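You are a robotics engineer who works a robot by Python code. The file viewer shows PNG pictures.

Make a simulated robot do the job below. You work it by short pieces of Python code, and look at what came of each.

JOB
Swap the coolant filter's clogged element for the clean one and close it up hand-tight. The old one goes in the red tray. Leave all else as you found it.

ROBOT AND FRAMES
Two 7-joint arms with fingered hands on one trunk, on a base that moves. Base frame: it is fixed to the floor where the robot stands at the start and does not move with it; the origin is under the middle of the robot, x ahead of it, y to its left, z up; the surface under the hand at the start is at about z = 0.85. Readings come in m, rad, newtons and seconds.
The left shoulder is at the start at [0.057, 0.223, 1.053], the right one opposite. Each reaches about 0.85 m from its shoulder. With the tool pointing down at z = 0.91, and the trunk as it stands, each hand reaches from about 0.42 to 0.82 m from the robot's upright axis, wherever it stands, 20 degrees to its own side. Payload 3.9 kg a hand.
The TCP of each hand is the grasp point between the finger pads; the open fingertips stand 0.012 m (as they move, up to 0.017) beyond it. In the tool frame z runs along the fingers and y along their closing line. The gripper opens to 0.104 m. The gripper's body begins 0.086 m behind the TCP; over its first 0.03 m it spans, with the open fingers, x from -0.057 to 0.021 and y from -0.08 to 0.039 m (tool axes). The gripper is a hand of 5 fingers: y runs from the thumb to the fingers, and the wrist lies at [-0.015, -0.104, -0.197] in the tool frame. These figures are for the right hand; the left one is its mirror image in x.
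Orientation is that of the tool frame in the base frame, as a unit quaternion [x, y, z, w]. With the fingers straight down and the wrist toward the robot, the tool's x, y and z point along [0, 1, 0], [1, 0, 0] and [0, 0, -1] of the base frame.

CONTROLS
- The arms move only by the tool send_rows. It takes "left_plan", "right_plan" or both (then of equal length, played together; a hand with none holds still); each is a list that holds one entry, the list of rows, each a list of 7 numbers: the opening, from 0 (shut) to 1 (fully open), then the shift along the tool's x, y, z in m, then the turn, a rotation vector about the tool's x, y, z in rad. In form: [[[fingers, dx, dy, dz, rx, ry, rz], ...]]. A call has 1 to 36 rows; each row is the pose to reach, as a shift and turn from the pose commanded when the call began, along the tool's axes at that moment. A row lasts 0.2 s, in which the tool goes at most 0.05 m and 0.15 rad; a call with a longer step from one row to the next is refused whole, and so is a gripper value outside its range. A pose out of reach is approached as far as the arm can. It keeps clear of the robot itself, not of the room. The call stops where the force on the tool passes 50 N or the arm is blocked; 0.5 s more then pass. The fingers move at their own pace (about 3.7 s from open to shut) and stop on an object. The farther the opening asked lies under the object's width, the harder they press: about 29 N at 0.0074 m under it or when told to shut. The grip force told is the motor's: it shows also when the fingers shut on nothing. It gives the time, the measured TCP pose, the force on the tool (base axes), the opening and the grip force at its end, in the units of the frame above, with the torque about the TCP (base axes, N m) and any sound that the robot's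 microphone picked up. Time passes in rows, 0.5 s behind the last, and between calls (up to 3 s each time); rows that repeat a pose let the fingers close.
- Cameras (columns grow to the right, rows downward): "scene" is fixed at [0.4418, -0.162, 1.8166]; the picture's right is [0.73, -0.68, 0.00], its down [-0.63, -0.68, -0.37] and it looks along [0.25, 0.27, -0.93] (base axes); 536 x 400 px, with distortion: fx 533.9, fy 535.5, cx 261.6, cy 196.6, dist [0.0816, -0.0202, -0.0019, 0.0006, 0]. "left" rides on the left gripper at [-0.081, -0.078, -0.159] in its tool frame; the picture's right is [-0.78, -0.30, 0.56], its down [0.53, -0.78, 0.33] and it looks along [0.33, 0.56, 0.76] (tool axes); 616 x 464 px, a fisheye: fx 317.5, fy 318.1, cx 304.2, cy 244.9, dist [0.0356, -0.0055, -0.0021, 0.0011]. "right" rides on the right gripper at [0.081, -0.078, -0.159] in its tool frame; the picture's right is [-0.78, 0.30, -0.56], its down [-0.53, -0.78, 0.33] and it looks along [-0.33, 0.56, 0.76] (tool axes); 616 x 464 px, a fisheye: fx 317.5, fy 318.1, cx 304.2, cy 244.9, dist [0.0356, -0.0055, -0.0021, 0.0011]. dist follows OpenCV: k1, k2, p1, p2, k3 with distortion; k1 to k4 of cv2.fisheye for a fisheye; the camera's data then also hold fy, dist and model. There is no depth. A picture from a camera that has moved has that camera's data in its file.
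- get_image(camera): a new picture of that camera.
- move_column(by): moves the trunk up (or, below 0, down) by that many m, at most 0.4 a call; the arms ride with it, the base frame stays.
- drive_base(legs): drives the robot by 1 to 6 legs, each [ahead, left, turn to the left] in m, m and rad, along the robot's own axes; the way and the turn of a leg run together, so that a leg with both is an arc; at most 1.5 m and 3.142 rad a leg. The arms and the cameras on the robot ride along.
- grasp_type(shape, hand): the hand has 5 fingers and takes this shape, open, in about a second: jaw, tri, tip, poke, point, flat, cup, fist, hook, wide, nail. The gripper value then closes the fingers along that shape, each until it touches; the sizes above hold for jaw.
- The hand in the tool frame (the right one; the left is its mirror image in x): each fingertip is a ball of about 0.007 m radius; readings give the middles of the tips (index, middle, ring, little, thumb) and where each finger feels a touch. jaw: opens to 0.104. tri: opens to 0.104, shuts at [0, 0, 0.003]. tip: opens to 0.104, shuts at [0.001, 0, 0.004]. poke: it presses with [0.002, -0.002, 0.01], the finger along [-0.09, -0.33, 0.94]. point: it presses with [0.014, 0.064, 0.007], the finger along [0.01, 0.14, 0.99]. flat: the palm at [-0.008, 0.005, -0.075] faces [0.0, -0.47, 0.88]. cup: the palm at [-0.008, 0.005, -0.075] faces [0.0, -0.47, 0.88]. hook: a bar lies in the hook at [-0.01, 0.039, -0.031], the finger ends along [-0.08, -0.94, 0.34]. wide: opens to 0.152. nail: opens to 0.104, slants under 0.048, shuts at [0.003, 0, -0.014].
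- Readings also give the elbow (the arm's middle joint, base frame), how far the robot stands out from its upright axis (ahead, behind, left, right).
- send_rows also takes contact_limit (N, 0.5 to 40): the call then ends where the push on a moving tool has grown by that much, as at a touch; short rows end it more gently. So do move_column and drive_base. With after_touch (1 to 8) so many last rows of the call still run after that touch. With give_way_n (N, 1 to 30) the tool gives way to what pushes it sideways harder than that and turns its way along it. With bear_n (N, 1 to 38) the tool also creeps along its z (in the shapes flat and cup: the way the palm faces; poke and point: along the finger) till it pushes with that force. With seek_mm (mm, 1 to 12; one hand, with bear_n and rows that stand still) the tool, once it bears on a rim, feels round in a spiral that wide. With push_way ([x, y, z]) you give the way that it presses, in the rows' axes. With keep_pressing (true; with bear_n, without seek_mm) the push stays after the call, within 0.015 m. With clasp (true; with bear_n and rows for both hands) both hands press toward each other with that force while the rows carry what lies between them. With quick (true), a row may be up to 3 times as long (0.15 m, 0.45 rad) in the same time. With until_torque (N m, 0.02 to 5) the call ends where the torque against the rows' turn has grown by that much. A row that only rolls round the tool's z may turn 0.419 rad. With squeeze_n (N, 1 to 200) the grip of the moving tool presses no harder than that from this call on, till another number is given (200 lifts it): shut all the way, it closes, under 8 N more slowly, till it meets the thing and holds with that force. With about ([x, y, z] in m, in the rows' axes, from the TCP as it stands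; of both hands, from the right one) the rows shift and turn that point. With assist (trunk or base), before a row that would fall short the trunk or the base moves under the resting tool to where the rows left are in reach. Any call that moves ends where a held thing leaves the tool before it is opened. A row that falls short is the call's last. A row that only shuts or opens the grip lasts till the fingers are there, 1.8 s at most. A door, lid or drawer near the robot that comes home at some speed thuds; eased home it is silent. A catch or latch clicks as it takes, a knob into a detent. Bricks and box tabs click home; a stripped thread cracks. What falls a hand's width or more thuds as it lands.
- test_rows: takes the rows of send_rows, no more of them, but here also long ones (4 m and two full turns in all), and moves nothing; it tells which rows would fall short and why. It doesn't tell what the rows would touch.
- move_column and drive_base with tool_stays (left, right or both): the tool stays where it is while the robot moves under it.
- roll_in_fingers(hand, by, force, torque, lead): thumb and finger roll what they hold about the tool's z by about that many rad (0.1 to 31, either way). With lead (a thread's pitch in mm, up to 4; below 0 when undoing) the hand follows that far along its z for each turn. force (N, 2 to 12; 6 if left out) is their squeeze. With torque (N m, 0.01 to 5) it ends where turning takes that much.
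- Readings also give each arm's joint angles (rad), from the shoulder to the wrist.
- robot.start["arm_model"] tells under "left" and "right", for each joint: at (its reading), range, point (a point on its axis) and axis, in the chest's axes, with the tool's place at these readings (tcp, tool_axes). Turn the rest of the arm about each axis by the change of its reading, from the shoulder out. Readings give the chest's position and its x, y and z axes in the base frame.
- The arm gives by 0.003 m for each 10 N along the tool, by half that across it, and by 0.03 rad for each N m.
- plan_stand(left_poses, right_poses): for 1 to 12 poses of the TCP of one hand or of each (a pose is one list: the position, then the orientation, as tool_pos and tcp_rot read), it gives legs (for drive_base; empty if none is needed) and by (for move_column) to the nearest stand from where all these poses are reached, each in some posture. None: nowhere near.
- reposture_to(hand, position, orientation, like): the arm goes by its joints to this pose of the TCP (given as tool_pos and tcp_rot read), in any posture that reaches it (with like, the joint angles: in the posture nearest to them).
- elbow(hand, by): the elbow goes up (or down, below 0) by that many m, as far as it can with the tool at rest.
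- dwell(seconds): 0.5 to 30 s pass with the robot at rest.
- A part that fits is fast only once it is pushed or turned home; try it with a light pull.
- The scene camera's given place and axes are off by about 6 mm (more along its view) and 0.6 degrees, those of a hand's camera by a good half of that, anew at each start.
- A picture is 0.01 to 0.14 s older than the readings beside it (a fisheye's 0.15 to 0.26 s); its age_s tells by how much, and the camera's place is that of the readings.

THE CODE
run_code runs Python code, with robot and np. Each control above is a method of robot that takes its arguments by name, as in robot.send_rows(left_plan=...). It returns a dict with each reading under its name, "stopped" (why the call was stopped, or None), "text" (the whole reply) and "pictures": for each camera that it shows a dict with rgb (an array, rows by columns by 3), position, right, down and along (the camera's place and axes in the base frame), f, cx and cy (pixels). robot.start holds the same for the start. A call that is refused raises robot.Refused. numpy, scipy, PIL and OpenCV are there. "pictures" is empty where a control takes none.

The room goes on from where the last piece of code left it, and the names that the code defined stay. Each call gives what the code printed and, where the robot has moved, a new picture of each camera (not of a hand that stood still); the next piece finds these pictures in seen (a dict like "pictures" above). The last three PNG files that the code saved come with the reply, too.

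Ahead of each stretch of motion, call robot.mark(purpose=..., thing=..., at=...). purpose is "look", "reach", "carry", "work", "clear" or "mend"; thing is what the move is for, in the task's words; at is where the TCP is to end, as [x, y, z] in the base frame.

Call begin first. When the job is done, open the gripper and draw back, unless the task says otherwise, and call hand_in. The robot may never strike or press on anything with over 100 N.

Request:
begin()

```text
The code runs in /workdir/runs/start0.
time_s: 0.0
left_tool_pos: [0.5006, 0.3281, 1.1536]
left_tcp_rot: [0.707, 0.707, -0.001, 0.0]
left_force: [0.1, -0.5, 0.9]
left_torque: [0.0, 0.0, 0.02]
left_finger_gap: 0.1035
left_grip_force: 0.0
left_shape: jaw
left_fingertips: [[-0.0068, 0.0585, 0.0028], [0.0117, 0.0593, 0.0034], [0.0282, 0.0598, -0.0002], [0.0422, 0.057, -0.0196], [0.0002, -0.0594, 0.0027]]
left_joint angles: [1.901, 0.874, -0.738, 1.607, 1.255, -2.012, 0.534]
left_elbow: [0.2687, 0.4663, 1.1029]
right_tool_pos: [0.4606, -0.1341, 1.1672]
right_tcp_rot: [0.708, 0.707, 0.0, -0.001]
right_force: [-0.6, 0.5, 0.0]
right_torque: [-0.03, 0.0, 0.0]
right_finger_gap: 0.1038
right_grip_force: 0.0
right_shape: jaw
right_fingertips: [[0.0057, 0.0577, 0.0031], [-0.0107, 0.0584, 0.0046], [-0.0278, 0.0591, 0.0005], [-0.0428, 0.0571, -0.0188], [0.0001, -0.0592, 0.0023]]
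right_joint angles: [2.149, 0.567, -1.025, 1.738, 1.431, -2.012, 1.086]
right_elbow: [0.3139, -0.3848, 1.1781]
trunk travel left (down, up): [-0.177, 0.214]
robot x, y, heading: [0.0019, -0.0004, -0.003]
stands out: [0.578, 0.423, 0.546, 0.461]
chest position: [0.0191, 0.0014, 1.0589]
chest axes: [[0.9862, -0.0001, -0.1656], [0.0, 1.0, -0.0008], [0.1656, 0.0008, 0.9862]]
at 0 s; pictures: scene, right, left
```

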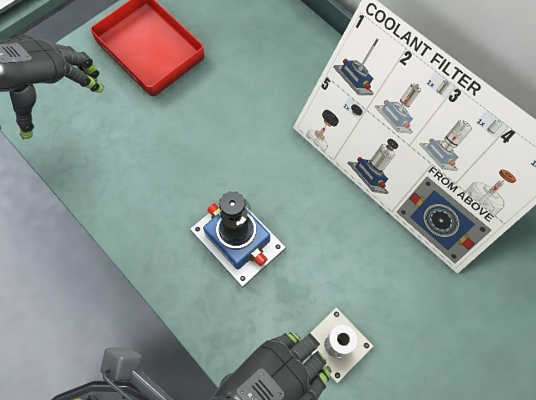

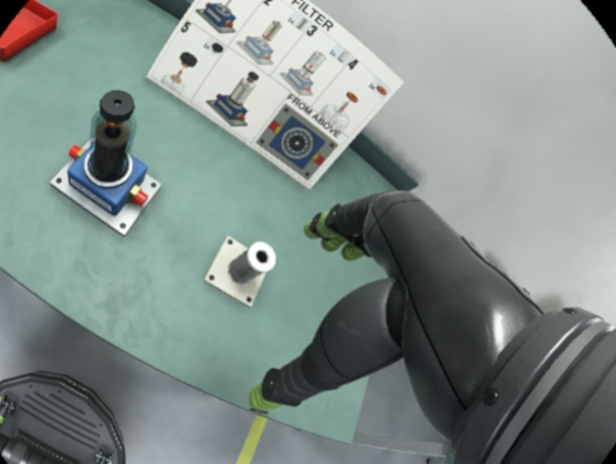

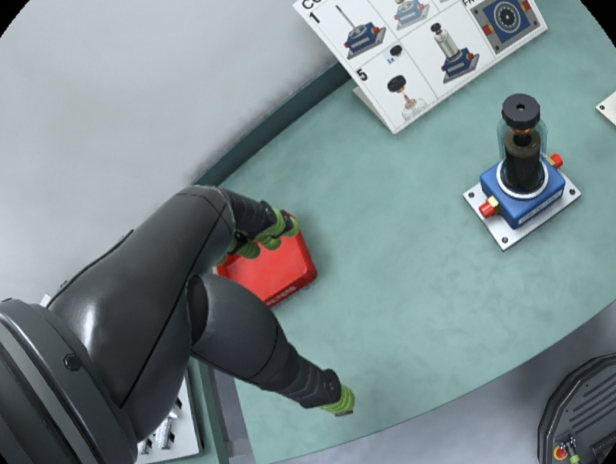

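```python
import cv2, os
from PIL import Image
P0=robot.start['pictures']
print(robot.start.keys())
for k,v in P0.items():
    print(k,{a:(b if a!='rgb' else b.shape) for a,b in v.items()})
def crop(img,box,s,name):
    x0,y0,x1,y1=box
    im=Image.fromarray(np.asarray(img).astype(np.uint8)).crop(box).resize((int((x1-x0)*s),int((y1-y0)*s)),Image.BICUBIC)
    im.save(name)
crop(P0['scene']['rgb'],(286,0,536,280),4.5,'a.png')
crop(P0['right']['rgb'],(40,70,180,250),6,'b.png')
crop(P0['left']['rgb'],(450,80,600,260),6,'c.png')
print(robot.start['arm_model'])
```

```text
dict_keys(['stopped', 'text', 'time_s', 'left_tool_pos', 'left_tcp_rot', 'left_force', 'left_torque', 'left_finger_gap', 'left_grip_force', 'left_shape', 'left_fingertips', 'left_joint angles', 'left_elbow', 'right_tool_pos', 'right_tcp_rot', 'right_force', 'right_torque', 'right_finger_gap', 'right_grip_force', 'right_shape', 'right_fingertips', 'right_joint angles', 'right_elbow', 'trunk travel left (down, up)', 'robot x, y, heading', 'stands out', 'chest position', 'chest axes', 'pictures', 'arm_model'])
scene {'position': array([ 0.4418, -0.162 ,  1.8166]), 'right': array([ 0.7345, -0.6786,  0.    ]), 'down': array([-0.6298, -0.6815, -0.3727]), 'along': array([ 0.2529,  0.2737, -0.928 ]), 'f': 533.9, 'cx': 261.6, 'cy': 196.6, 'fy': 535.5, 'dist': array([ 0.0816, -0.0202, -0.0019,  0.0006,  0.    ]), 'model': 'radial', 'age_s': 0.044, 'rgb': (400, 536, 3)}
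right {'position': array([ 0.383 , -0.0534,  1.3267]), 'right': array([ 0.2964, -0.7756,  0.5574]), 'down': array([-0.7782, -0.5344, -0.3298]), 'along': array([ 0.5537, -0.336 , -0.762 ]), 'f': 317.5, 'cx': 304.2, 'cy': 244.9, 'fy': 318.1, 'dist': array([ 0.0356, -0.0055, -0.0021,  0.0011]), 'model': 'fisheye', 'age_s': 0.201, 'rgb': (464, 616, 3)}
left {'position': array([0.4225, 0.2466, 1.3112]), 'right': array([-0.2969, -0.7771, -0.555 ]), 'down': array([-0.7768,  0.5346, -0.3329]), 'along': array([ 0.5553,  0.3323, -0.7623]), 'f': 317.5, 'cx': 304.2, 'cy': 244.9, 'fy': 318.1, 'dist': array([ 0.0356, -0.0055, -0.0021,  0.0011]), 'model': 'fisheye', 'age_s': 0.177, 'rgb': (464, 616, 3)}
{'left': {'at': [1.90014, 0.87493, -0.73793, 1.6078, 1.25437, -2.01167, 0.53337], 'range': [[-1.15192, 2.96706], [-0.40143, 2.56563], [-2.56563, 2.56563], [0.03491, 2.51327], [-2.86234, 2.86234], [-2.00713, 2.00713], [-3.00197, 3.00197]], 'point': [[0.0379, 0.1527, 0.0005], [0.0378, 0.2222, 0.0005], [0.0974, 0.2977, 0.0211], [0.2414, 0.465, 0.0864], [0.2754, 0.4355, 0.1743], [0.3217, 0.3409, 0.351], [0.3617, 0.3409, 0.3132]], 'axis': [[0.0001, -1.0, -0.0008], [-0.3253, -0.0008, 0.9456], [-0.6061, -0.7674, -0.2091], [0.7558, -0.4739, -0.4518], [-0.2251, 0.46, -0.8589], [-0.3491, -0.8611, -0.3697], [-0.7266, -0.0004, 0.687]], 'slides': [False, False, False, False, False, False, False], 'tcp': [0.4576, 0.326, 0.1739], 'tool_axes': [[-0.0003, 1.0, 0.0002], [0.986, 0.0002, 0.1668], [0.1668, 0.0003, -0.986]]}, 'right': {'at': [2.14833, 0.56653, -1.02433, 1.73748, 1.43169, -2.01167, 1.08629], 'range': [[-1.15192, 2.96706], [-0.40143, 2.56563], [-2.56563, 2.56563], [0.03491, 2.51327], [-2.86234, 2.86234], [-2.00713, 2.00713], [-3.00197, 3.00197]], 'point': [[0.0379, -0.1543, 0.0003], [0.0379, -0.2239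, 0.0002], [0.1073, -0.2766, 0.0456], [0.2712, -0.3854, 0.1652], [0.2836, -0.3162, 0.2346], [0.2795, -0.1518, 0.3581], [0.3194, -0.1517, 0.3203]], 'axis': [[0.0001, -1.0, -0.0008], [0.5476, 0.0007, -0.8368], [0.7061, -0.537, 0.4616], [-0.7012, -0.439, 0.5618], [-0.0196, 0.7995, 0.6004], [0.6087, -0.4668, 0.6415], [0.7257, 0.0007, -0.688]], 'slides': [False, False, False, False, False, False, False], 'tcp': [0.4152, -0.1366, 0.1809], 'tool_axes': [[0.0003, 1.0, 0.0014], [0.9862, -0.0006, 0.1655], [0.1655, 0.0013, -0.9862]]}}
at 0 s; pictures: a.png, b.png, c.png
```

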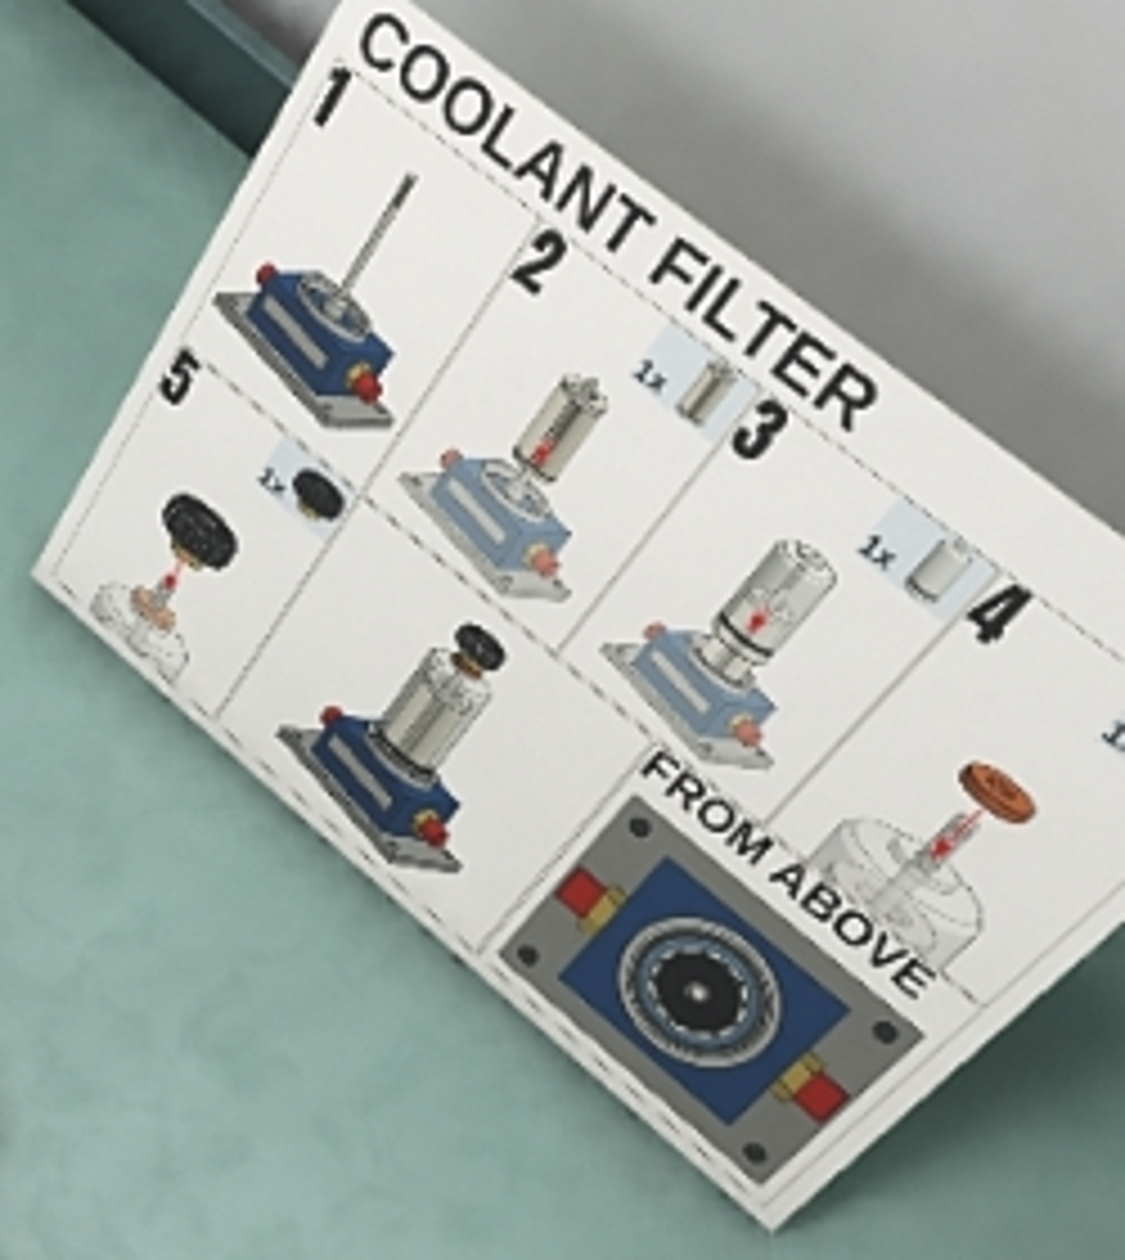

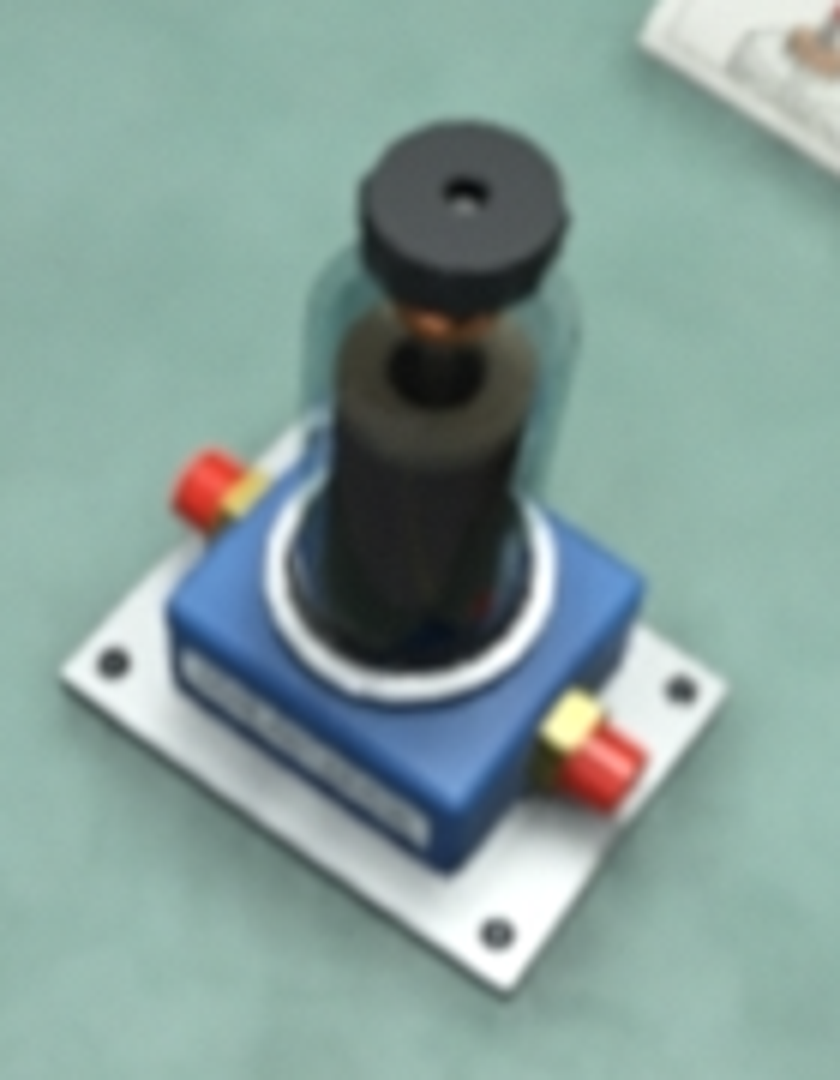

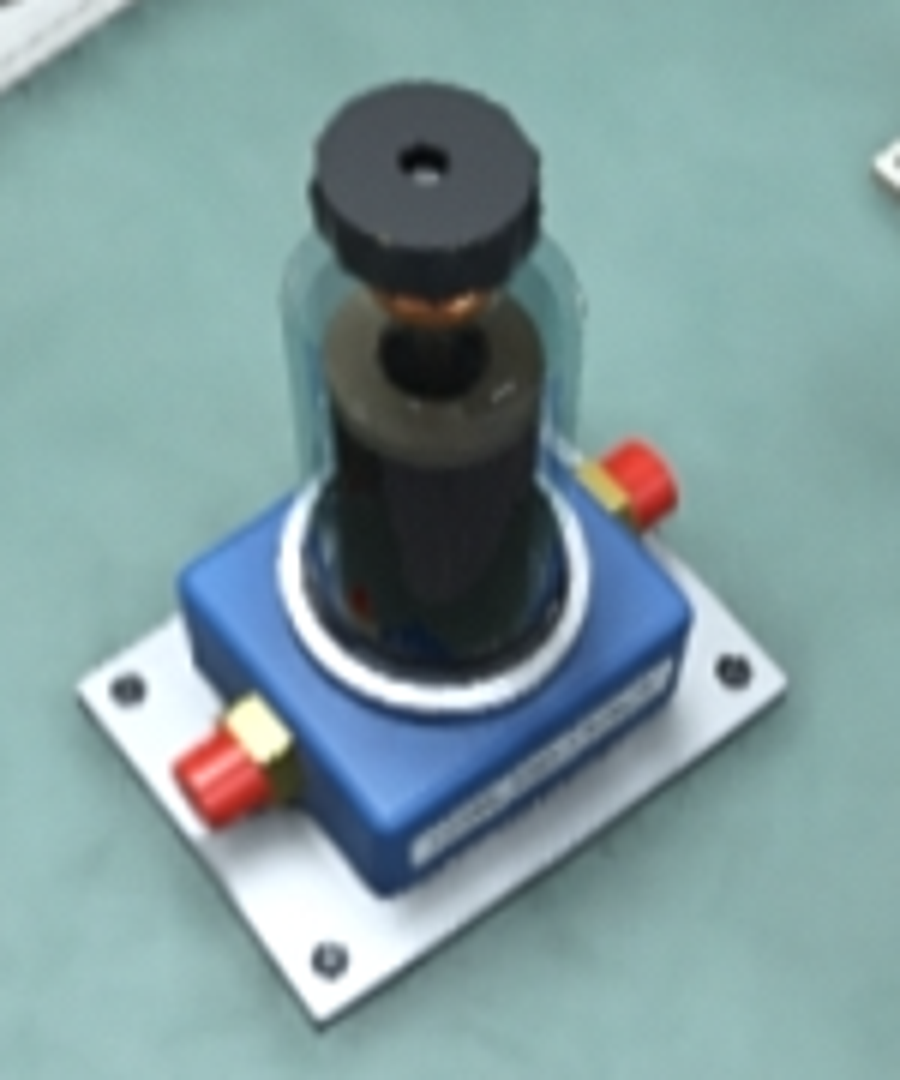

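```python
def avg(cam,n=8):
    ims=[]
    for i in range(n):
        r=robot.get_image(camera=cam)
        p=r['pictures'][cam]
        ims.append(p['rgb'].astype(float))
    p=dict(p); p['rgb']=np.mean(ims,0)
    print(cam,'std',np.std(ims,0).mean(), r.get('time_s'))
    return p
A={c:avg(c,4) for c in ['scene','right','left']}
def crop(img,box,s,name=None):
    x0,y0,x1,y1=box
    im=Image.fromarray(np.clip(np.asarray(img),0,255).astype(np.uint8)).crop(box).resize((int((x1-x0)*s),int((y1-y0)*s)),Image.LANCZOS)
    if name: im.save(name)
    return im
crop(A['scene']['rgb'],(180,180,300,300),8,'a.png')
crop(A['scene']['rgb'],(290,295,390,395),9,'b.png')
crop(A['right']['rgb'],(195,225,295,315),10,'c.png')
```

```text
scene std 0.6028734341244092 None
right std 4.307189897846544 None
left std 6.274615248725584 None
at 0 s; pictures: a.png, b.png, c.png
```

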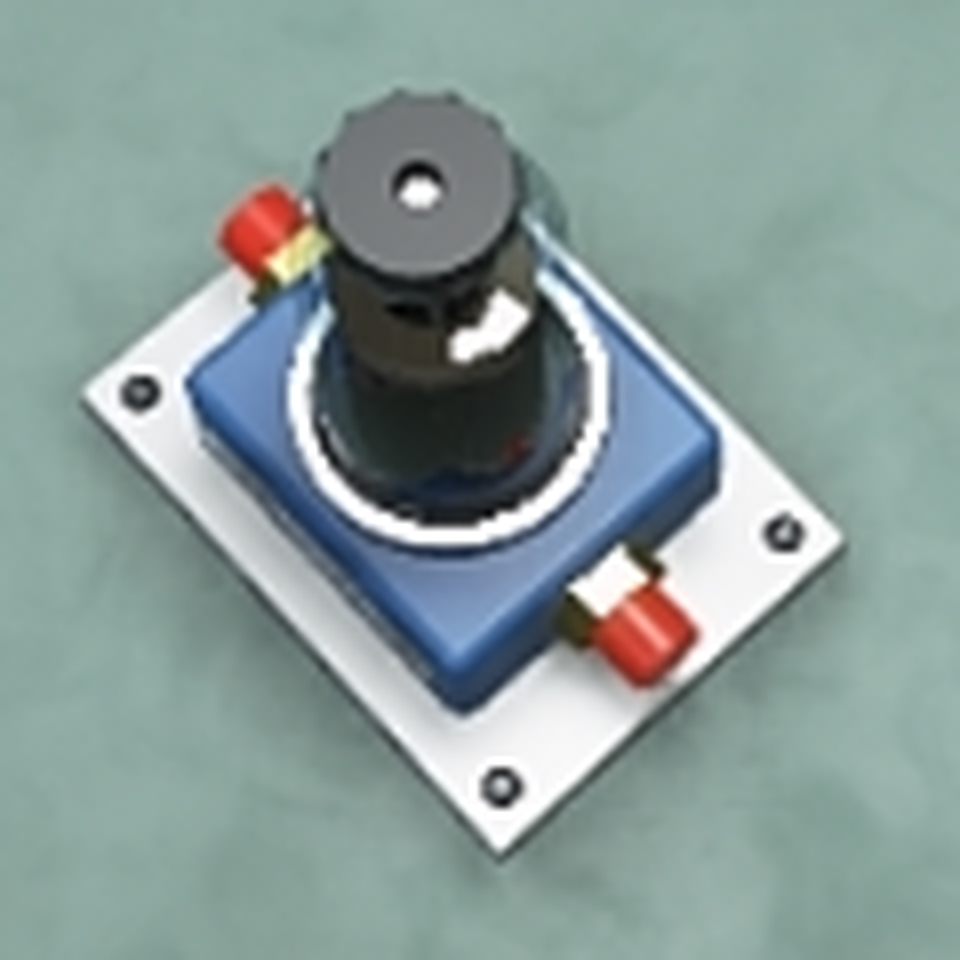

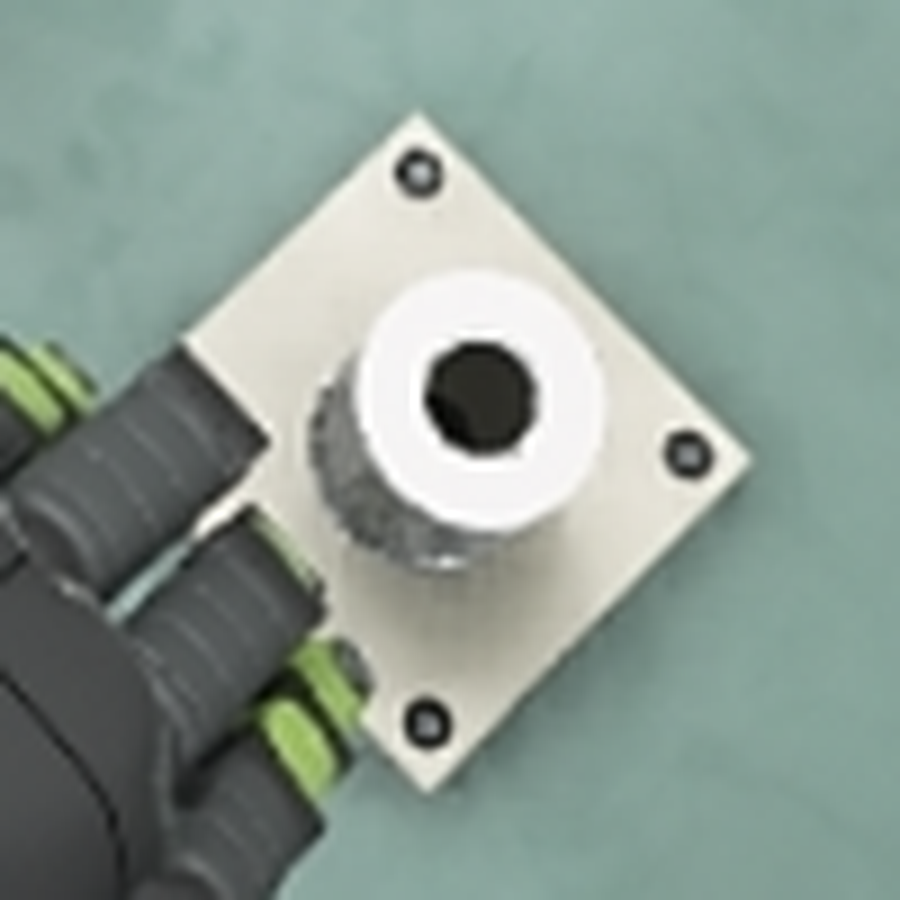

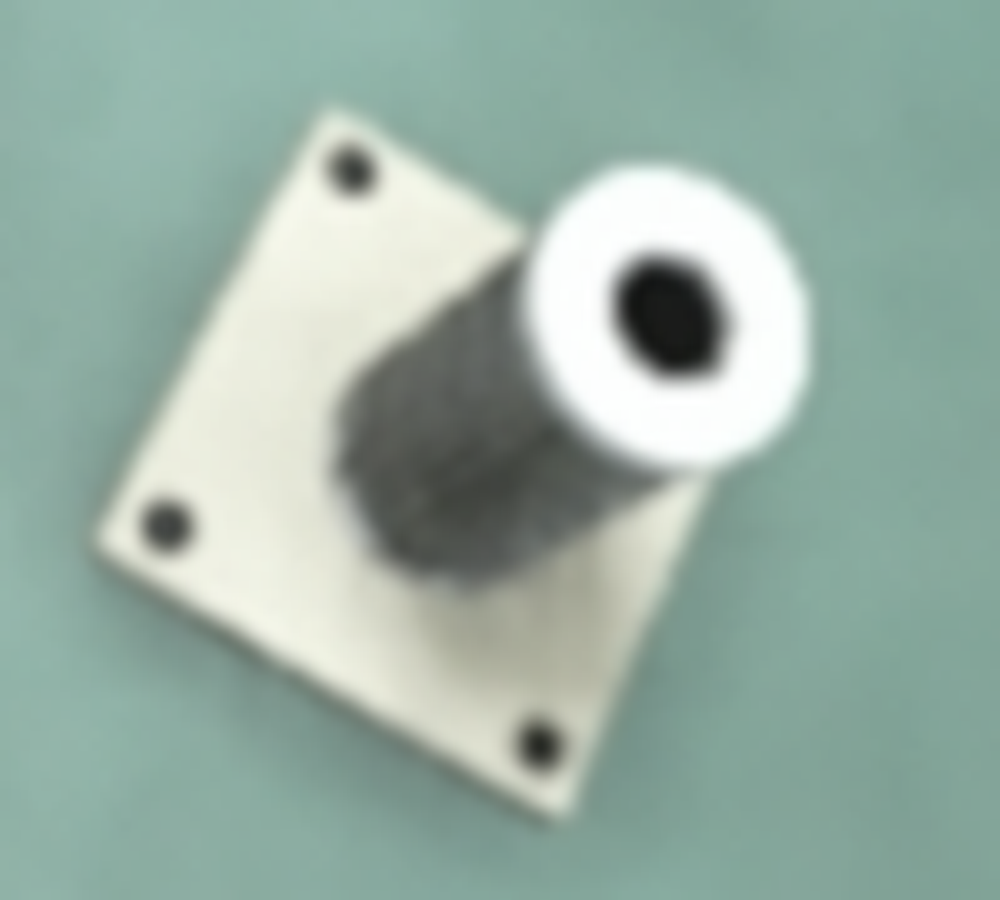

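```python
from scipy.spatial.transform import Rotation as Rot
from scipy.optimize import least_squares
def camR(p):
    R=np.array([p['right'],p['down'],p['along']],float)
    u,s,vt=np.linalg.svd(R); return u@vt
def K(p): return np.array([[p['f'],0,p['cx']],[0,p['fy'],p['cy']],[0,0,1.]])
def proj(p,X):
    X=np.atleast_2d(X).astype(float)
    Xc=(X-p['position'])@camR(p).T
    d=np.asarray(p['dist'],float)
    if p['model']=='fisheye':
        r=np.hypot(Xc[:,0],Xc[:,1]); th=np.arctan2(r,Xc[:,2])
        td=th*(1+d[0]*th**2+d[1]*th**4+d[2]*th**6+d[3]*th**8)
        s=td/np.maximum(r,1e-12)
        return np.c_[p['f']*Xc[:,0]*s+p['cx'],p['fy']*Xc[:,1]*s+p['cy']]
    uv,_=cv2.projectPoints(Xc.reshape(-1,1,3),np.zeros(3),np.zeros(3),K(p),d)
    return uv.reshape(-1,2)
def ray(p,uv):
    uv=np.array(uv,float).reshape(-1,1,2); d=np.asarray(p['dist'],float)
    n=(cv2.fisheye.undistortPoints(uv,K(p),d) if p['model']=='fisheye' else cv2.undistortPoints(uv,K(p),d)).reshape(-1,2)
    v=np.c_[n,np.ones(len(n))]@camR(p)
    v/=np.linalg.norm(v,axis=1,keepdims=True)
    return v[0] if len(v)==1 else v
def onz(p,uv,z):
    v=np.atleast_2d(ray(p,uv)); t=(z-p['position'][2])/v[:,2]
    o=p['position']+v*t[:,None]
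    return o[0] if len(o)==1 else o
def tri(obs):
    M=np.zeros((3,3));b=np.zeros(3)
    for p,uv in obs:
        v=ray(p,uv);Q=np.eye(3)-np.outer(v,v);M+=Q;b+=Q@p['position']
    X=np.linalg.solve(M,b)
    return X,[np.round(proj(p,X)[0]-uv,1) for p,uv in obs]
np.set_printoptions(precision=4,suppress=True,linewidth=160)
for c in A: print(c,A[c]['position'],P0[c]['position'],A[c]['along'],P0[c]['along'])
B={c:avg(c,6) for c in ['scene','right','left']}
crop(B['right']['rgb'],(40,80,170,240),7,'a.png')
crop(B['left']['rgb'],(455,85,585,255),7,'b.png')
crop(B['right']['rgb'],(140,0,410,200),4.5,'c.png')
```

```text
scene [ 0.4418 -0.162   1.8166] [ 0.4418 -0.162   1.8166] [ 0.2529  0.2737 -0.928 ] [ 0.2529  0.2737 -0.928 ]
right [ 0.383  -0.0534  1.3267] [ 0.383  -0.0534  1.3267] [ 0.5537 -0.336  -0.762 ] [ 0.5537 -0.336  -0.762 ]
left [0.4225 0.2466 1.3112] [0.4225 0.2466 1.3112] [ 0.5553  0.3323 -0.7623] [ 0.5553  0.3323 -0.7623]
scene std 0.6628686442229641 None
right std 5.735058642792326 None
left std 2.454134522738337 None
at 0 s; pictures: a.png, b.png, c.png
```

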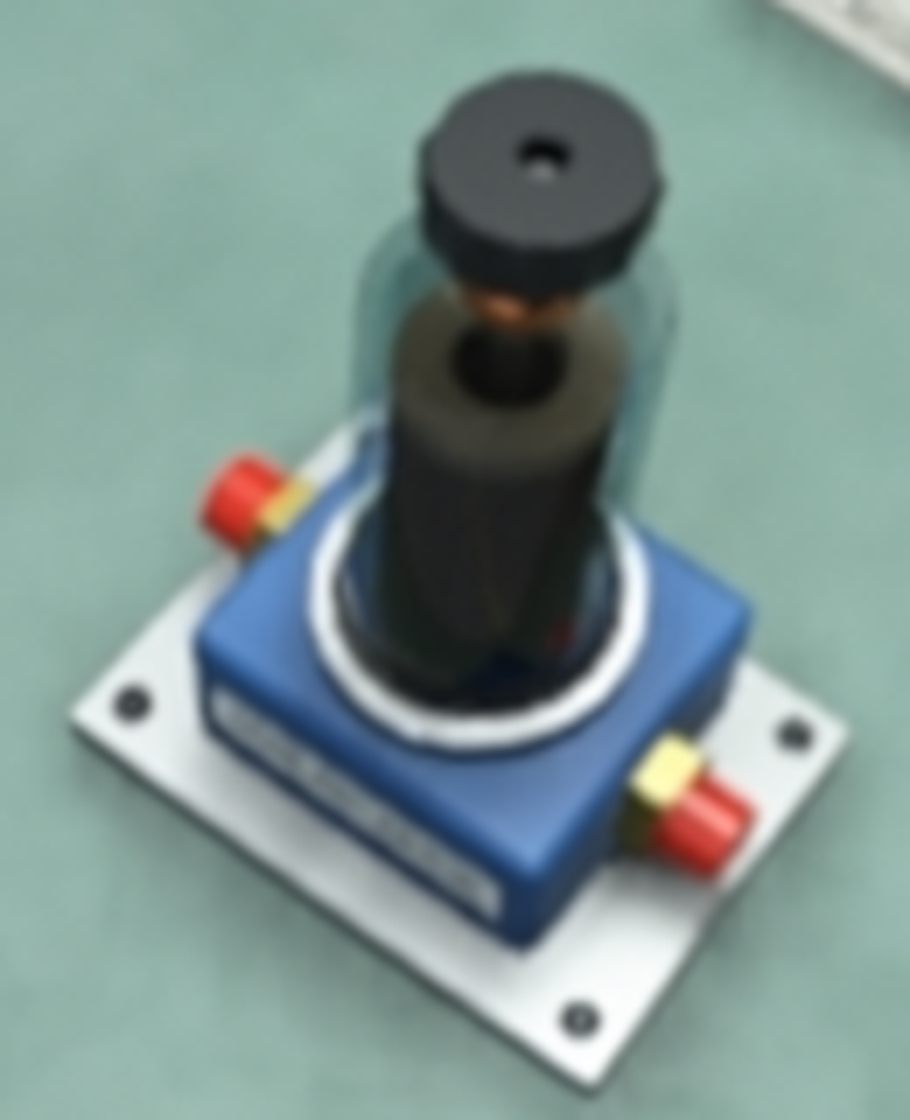

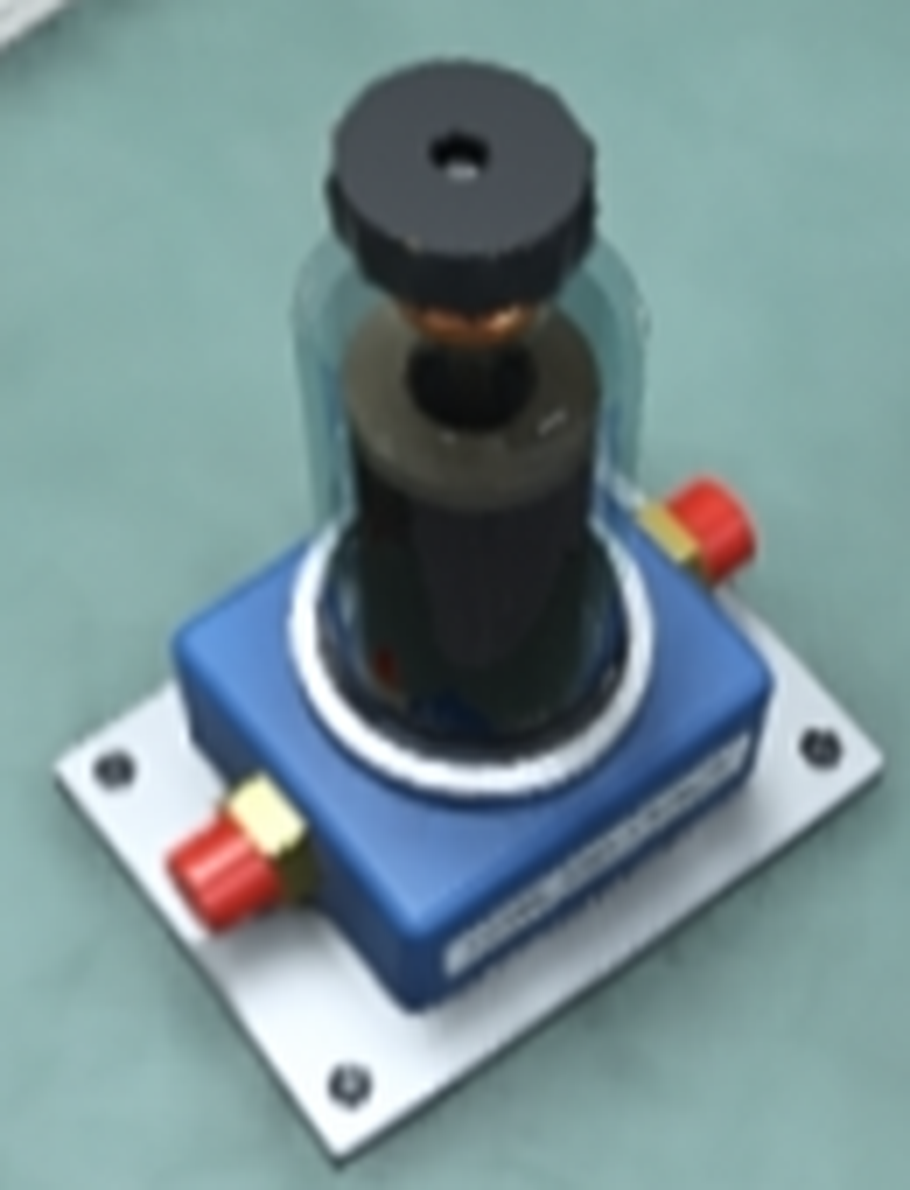

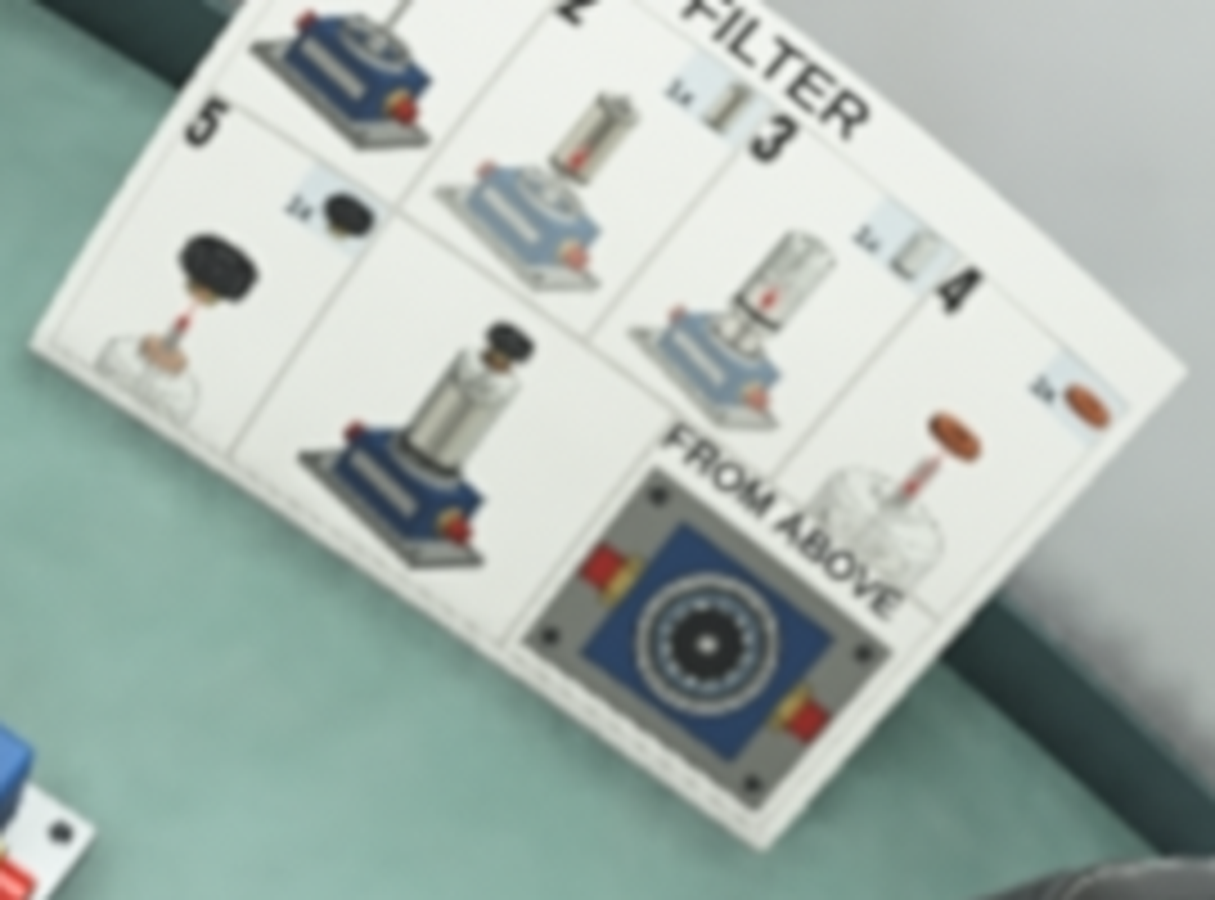

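```python
crop(B['left']['rgb'],(370,0,616,150),5,'a.png')
crop(B['left']['rgb'],(200,200,340,320),7,'b.png')
crop(B['scene']['rgb'],(80,0,220,110),8,'c.png')
```

```text
at 0 s; pictures: a.png, b.png, c.png
```

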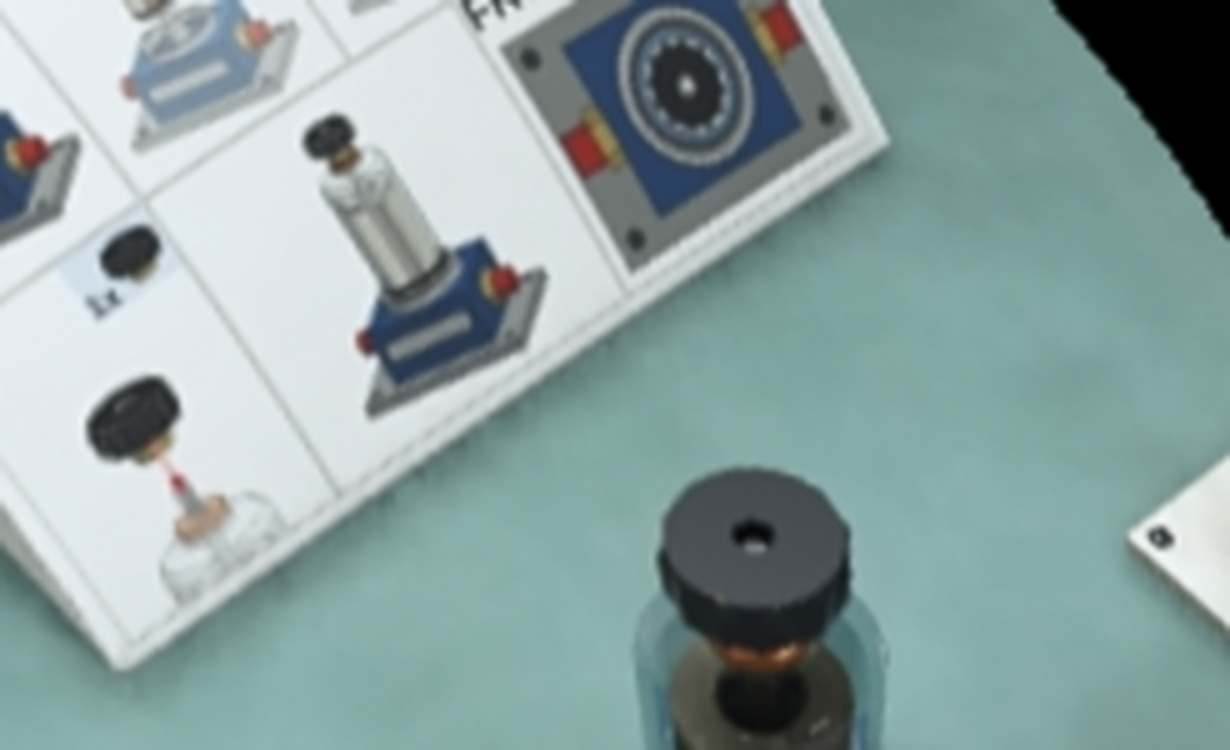

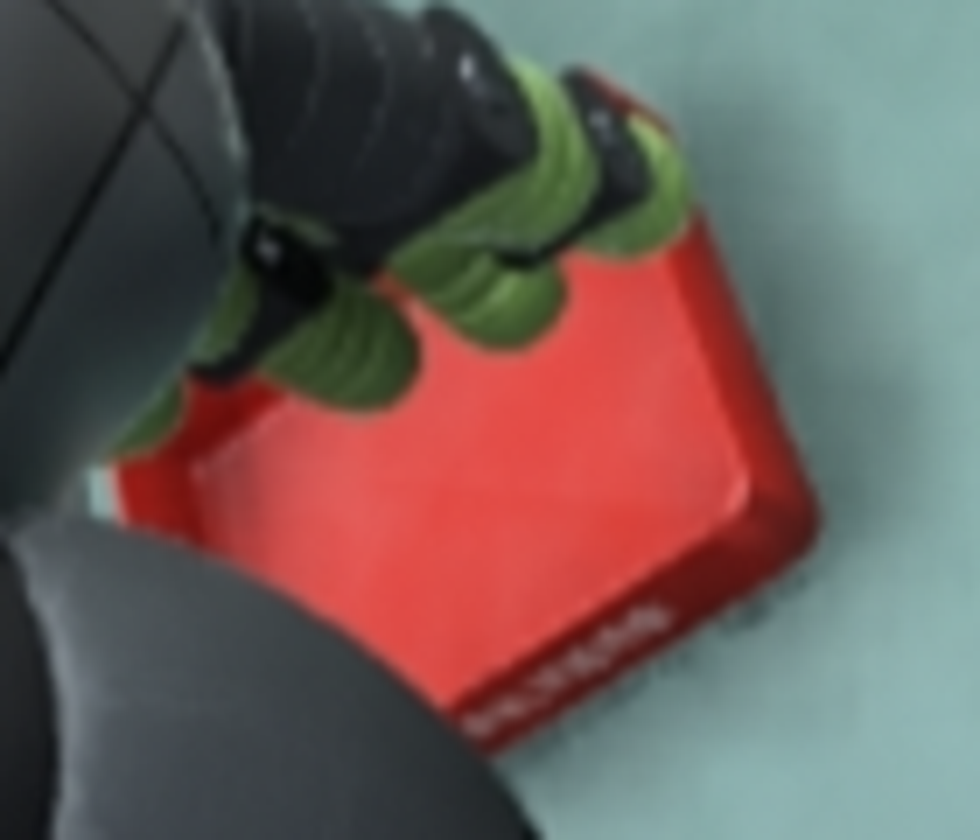

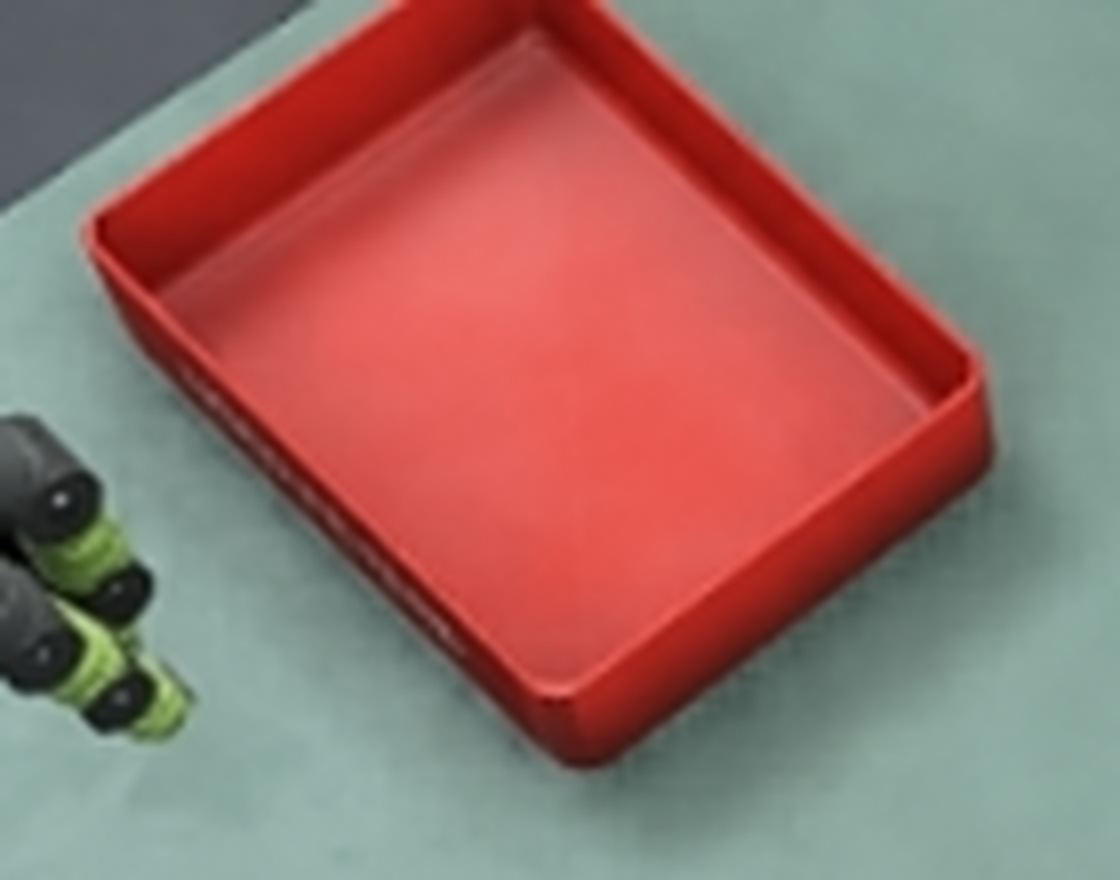

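```python
def cp(x0,y0,s): return lambda X,Y:np.array([x0+X/s-0.5,y0+Y/s-0.5])
s1=cp(180,180,8); r1=cp(40,80,7); l1=cp(455,85,7); s2=cp(290,295,9); r2=cp(195,225,10); s3=cp(286,0,4.5); r3=cp(140,0,4.5); l3=cp(370,0,5)
VIEWS={'s':('scene',B['scene']),'r0':('right',B['right']),'l0':('left',B['left'])}
OBS={
'fNL':{'s':s1(140,392),'r0':r1(131,704),'l0':l1(349,1085)},
'fNR':{'s':s1(502,787),'r0':r1(580,1019),'l0':l1(821,748)},
'fFR':{'s':s1(784,533),'r0':r1(794,735)},
'knob':{'s':s1(418,184),'r0':r1(543,156),'l0':l1(460,154)},
'cNL':{'s':s1(80,395),'r0':r1(68,715),'l0':l1(338,1160)},
'cNR':{'s':s1(499,858),'r0':r1(594,1087),'l0':l1(885,760)},
'sFL':{'s':s2(419,172),'r0':r2(352,169)},
'sNR':{'s':s2(428,723),'r0':r2(540,745)},
'sNL':{'r0':r2(167,526)},
'el':{'s':s2(481,398),'r0':r2(670,316)},
'cardBL':{'s':s3(33,575),'r0':r3(30,345),'l0':l3(119,671)},
'cardBR':{'s':s3(773,1232),'r0':r3(765,851),'l0':l3(891,143)},
'a1':{'s':s3(639,827),'r0':r3(658,495),'l0':l3(530,59)},
'a2':{'s':s3(527,955),'r0':r3(549,636),'l0':l3(636,239)},
'a3':{'s':s3(885,1032),'r0':r3(863,653)},
'a4':{'s':s3(755,1153),'r0':r3(752,783),'l0':l3(827,116)},
'a5':{'s':s3(699,991),'r0':r3(707,643),'l0':l3(686,85)},
}
OBS['sFL']['l0']=l3(1160,538)
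for k,o in OBS.items():
    if len(o)>1: print(k,*tri([(VIEWS[v][1],uv) for v,uv in o.items()]))
CORR={c:np.zeros(6) for c in ['scene','right','left']}
def fix(p,cam,c=None):
    c=CORR[cam] if c is None else c
    R=camR(p); q=dict(p)
    q['position']=np.asarray(p['position'])+c[:3]@R
    R2=Rot.from_rotvec(c[3:]).as_matrix()@R
    q['right'],q['down'],q['along']=R2
    return q
def BA(extra=None,sig=0.35):
    names=[k for k,o in OBS.items() if len(o)>1]
    X0=np.array([tri([(VIEWS[v][1],uv) for v,uv in OBS[k].items()])[0] for k in names])
    cams=['scene','right','left']
    pri=np.array([[.004,.004,.007,.007,.007,.007],[.002,.002,.003,.004,.004,.004],[.002,.002,.003,.004,.004,.004]])
    def f(x):
        C=x[:18].reshape(3,6);X=x[18:].reshape(-1,3)
        V={v:fix(p,c,C[cams.index(c)]) for v,(c,p) in VIEWS.items()}
        r=[(C/pri).ravel()]
        for k,Xk in zip(names,X):
            for v,uv in OBS[k].items(): r.append((proj(V[v],Xk)[0]-uv)/sig)
        if extra: r.append(extra(dict(zip(names,X)),V))
        return np.concatenate(r)
    s=least_squares(f,np.r_[np.zeros(18),X0.ravel()],x_scale=1e-3)
    for i,c in enumerate(cams): CORR[c]=s.x[6*i:6*i+6]
    cov=np.linalg.inv(s.jac.T@s.jac); sd=np.sqrt(np.diag(cov))[18:].reshape(-1,3)
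    print('rms',np.sqrt(np.mean(s.fun[18:]**2))*sig,CORR)
    PT=dict(zip(names,s.x[18:].reshape(-1,3)))
    for k,e in zip(names,sd): print(k,PT[k],e)
    return PT
PT=BA()
```

```text
fNL [0.5644 0.1559 0.8596] [array([-2.2,  1.6]), array([ 2.2, -0.7]), array([-1.6, -0.6])]
fNR [0.5637 0.0276 0.8614] [array([-2.2,  1.7]), array([ 2. , -0.6]), array([-1.9, -0.7])]
fFR [0.6623 0.0331 0.837 ] [array([-0.4, -0.5]), array([0.5, 0.4])]
knob [0.6077 0.0905 1.0437] [array([-2.1,  1.5]), array([ 3.2, -0.8]), array([-2. ,  0.4])]
cNL [0.5537 0.1661 0.8579] [array([-2.4,  1.3]), array([ 2.2, -0.2]), array([-1.7, -1. ])]
cNR [0.5532 0.0166 0.8595] [array([-2.1,  1.4]), array([ 2. , -0.6]), array([-1.5, -0.5])]
sFL [ 0.6436 -0.1321  0.8592] [array([-2. ,  1.8]), array([ 2. , -0.4]), array([-1.9, -0.3])]
sNR [ 0.578 -0.206  0.84 ] [array([-0.,  1.]), array([-0.2, -0.9])]
el [ 0.6128 -0.1705  0.9265] [array([0.1, 0.7]), array([-0.3, -0.6])]
cardBL [0.8521 0.1921 0.8535] [array([-1.4,  0.3]), array([ 2., -0.]), array([-0.6,  0.6])]
cardBR [ 0.8584 -0.229   0.856 ] [array([-1.6,  1.4]), array([1.5, 0.3]), array([-1.8, -0.1])]
a1 [ 0.907  -0.0845  0.9466] [array([-1.5,  0.9]), array([2. , 0.1]), array([-1.3,  0.6])]
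a2 [ 0.8665 -0.0852  0.8771] [array([-1.5,  1.1]), array([ 2., -0.]), array([-1.4,  0.5])]
a3 [ 0.918  -0.2018  0.9377] [array([-0.1, -0.3]), array([0.1, 0.2])]
a4 [ 0.8693 -0.2022  0.8768] [array([-1.6,  1.3]), array([1.7, 0.2]), array([-1.7,  0.2])]
a5 [ 0.8888 -0.1437  0.9114] [array([-1.6,  1.2]), array([1.9, 0.1]), array([-1.5,  0.5])]
rms 0.11113492887475443 {'scene': array([-0.0017,  0.0024, -0.0017, -0.0003,  0.0063, -0.0004]), 'right': array([ 0.0011, -0.0011, -0.0017,  0.0013,  0.0003, -0.0026]), 'left': array([0.0007, 0.0006, 0.0025, 0.0004, 0.    , 0.0026])}
fNL [0.5606 0.1567 0.8663] [0.0026 0.002  0.0052]
fNR [0.5605 0.0297 0.8661] [0.0026 0.002  0.0052]
fFR [0.6486 0.0301 0.8642] [0.0034 0.0021 0.0059]
knob [0.6044 0.0923 1.0465] [0.0026 0.0017 0.0034]
cNL [0.55   0.1668 0.8648] [0.0026 0.002  0.0053]
cNR [0.5503 0.0188 0.864 ] [0.0026 0.002  0.0052]
sFL [ 0.64   -0.129   0.8632] [0.0032 0.0028 0.0054]
sNR [ 0.5691 -0.2006  0.8609] [0.0028 0.0033 0.0058]
el [ 0.6031 -0.1664  0.9439] [0.0029 0.0029 0.0047]
cardBL [0.8442 0.1922 0.8611] [0.005  0.0024 0.0057]
cardBR [ 0.8528 -0.2249  0.8603] [0.0052 0.0037 0.0058]
a1 [ 0.9009 -0.0816  0.9502] [0.0053 0.0026 0.0048]
a2 [ 0.8604 -0.0821  0.8818] [0.0051 0.0027 0.0055]
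a3 [ 0.9035 -0.1979  0.9502] [0.0055 0.0034 0.005 ]
a4 [ 0.8637 -0.1984  0.8808] [0.0052 0.0035 0.0056]
a5 [ 0.883  -0.1403  0.9152] [0.0053 0.003  0.0052]
at 0 s; pictures: none, as the robot has not moved
```

```python
from PIL import ImageDraw
def circ(c,r,n=72):
    t=np.linspace(0,2*np.pi,n+1); return np.array(c)+np.c_[r*np.cos(t),r*np.sin(t),0*t]
def over(p,box,s,curves,name=None,gamma=1.0):
    img=255*(np.asarray(p['rgb'],float)/255)**gamma
    im=crop(img,box,s); d=ImageDraw.Draw(im)
    cols=['red','yellow','cyan','magenta','lime','orange','white','blue']
    for i,C in enumerate(curves):
        uv=(proj(p,C)+0.5-np.array(box[:2]))*s
        if len(uv)==1: d.ellipse([uv[0,0]-3,uv[0,1]-3,uv[0,0]+3,uv[0,1]+3],outline=cols[i%8])
        else: d.line([tuple(x) for x in uv],fill=cols[i%8],width=1)
    if name: im.save(name)
    return im
V={v:fix(p,c) for v,(c,p) in VIEWS.items()}
ax=np.array([0.6045,0.0927])
def C(z,r,a=None): 
    a=ax if a is None else a
    return circ([a[0],a[1],z],r)
cur=[C(1.0465,.020),C(1.031,.020),C(1.015,.012),C(1.005,.029),C(.993,.022),C(.915,.037),C(.915,.031)]
over(V['l0'],(480,85,565,215),9,cur,'a.png',.7)
over(V['r0'],(70,80,155,200),9,cur,'b.png',.7)
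ae=PT['el'][:2]
over(V['r0'],(195,225,295,315),10,[C(.944,.022,ae),C(.944,.009,ae),C(.864,.022,ae)],'c.png')
```

```text
at 0 s; pictures: a.png, b.png, c.png
```

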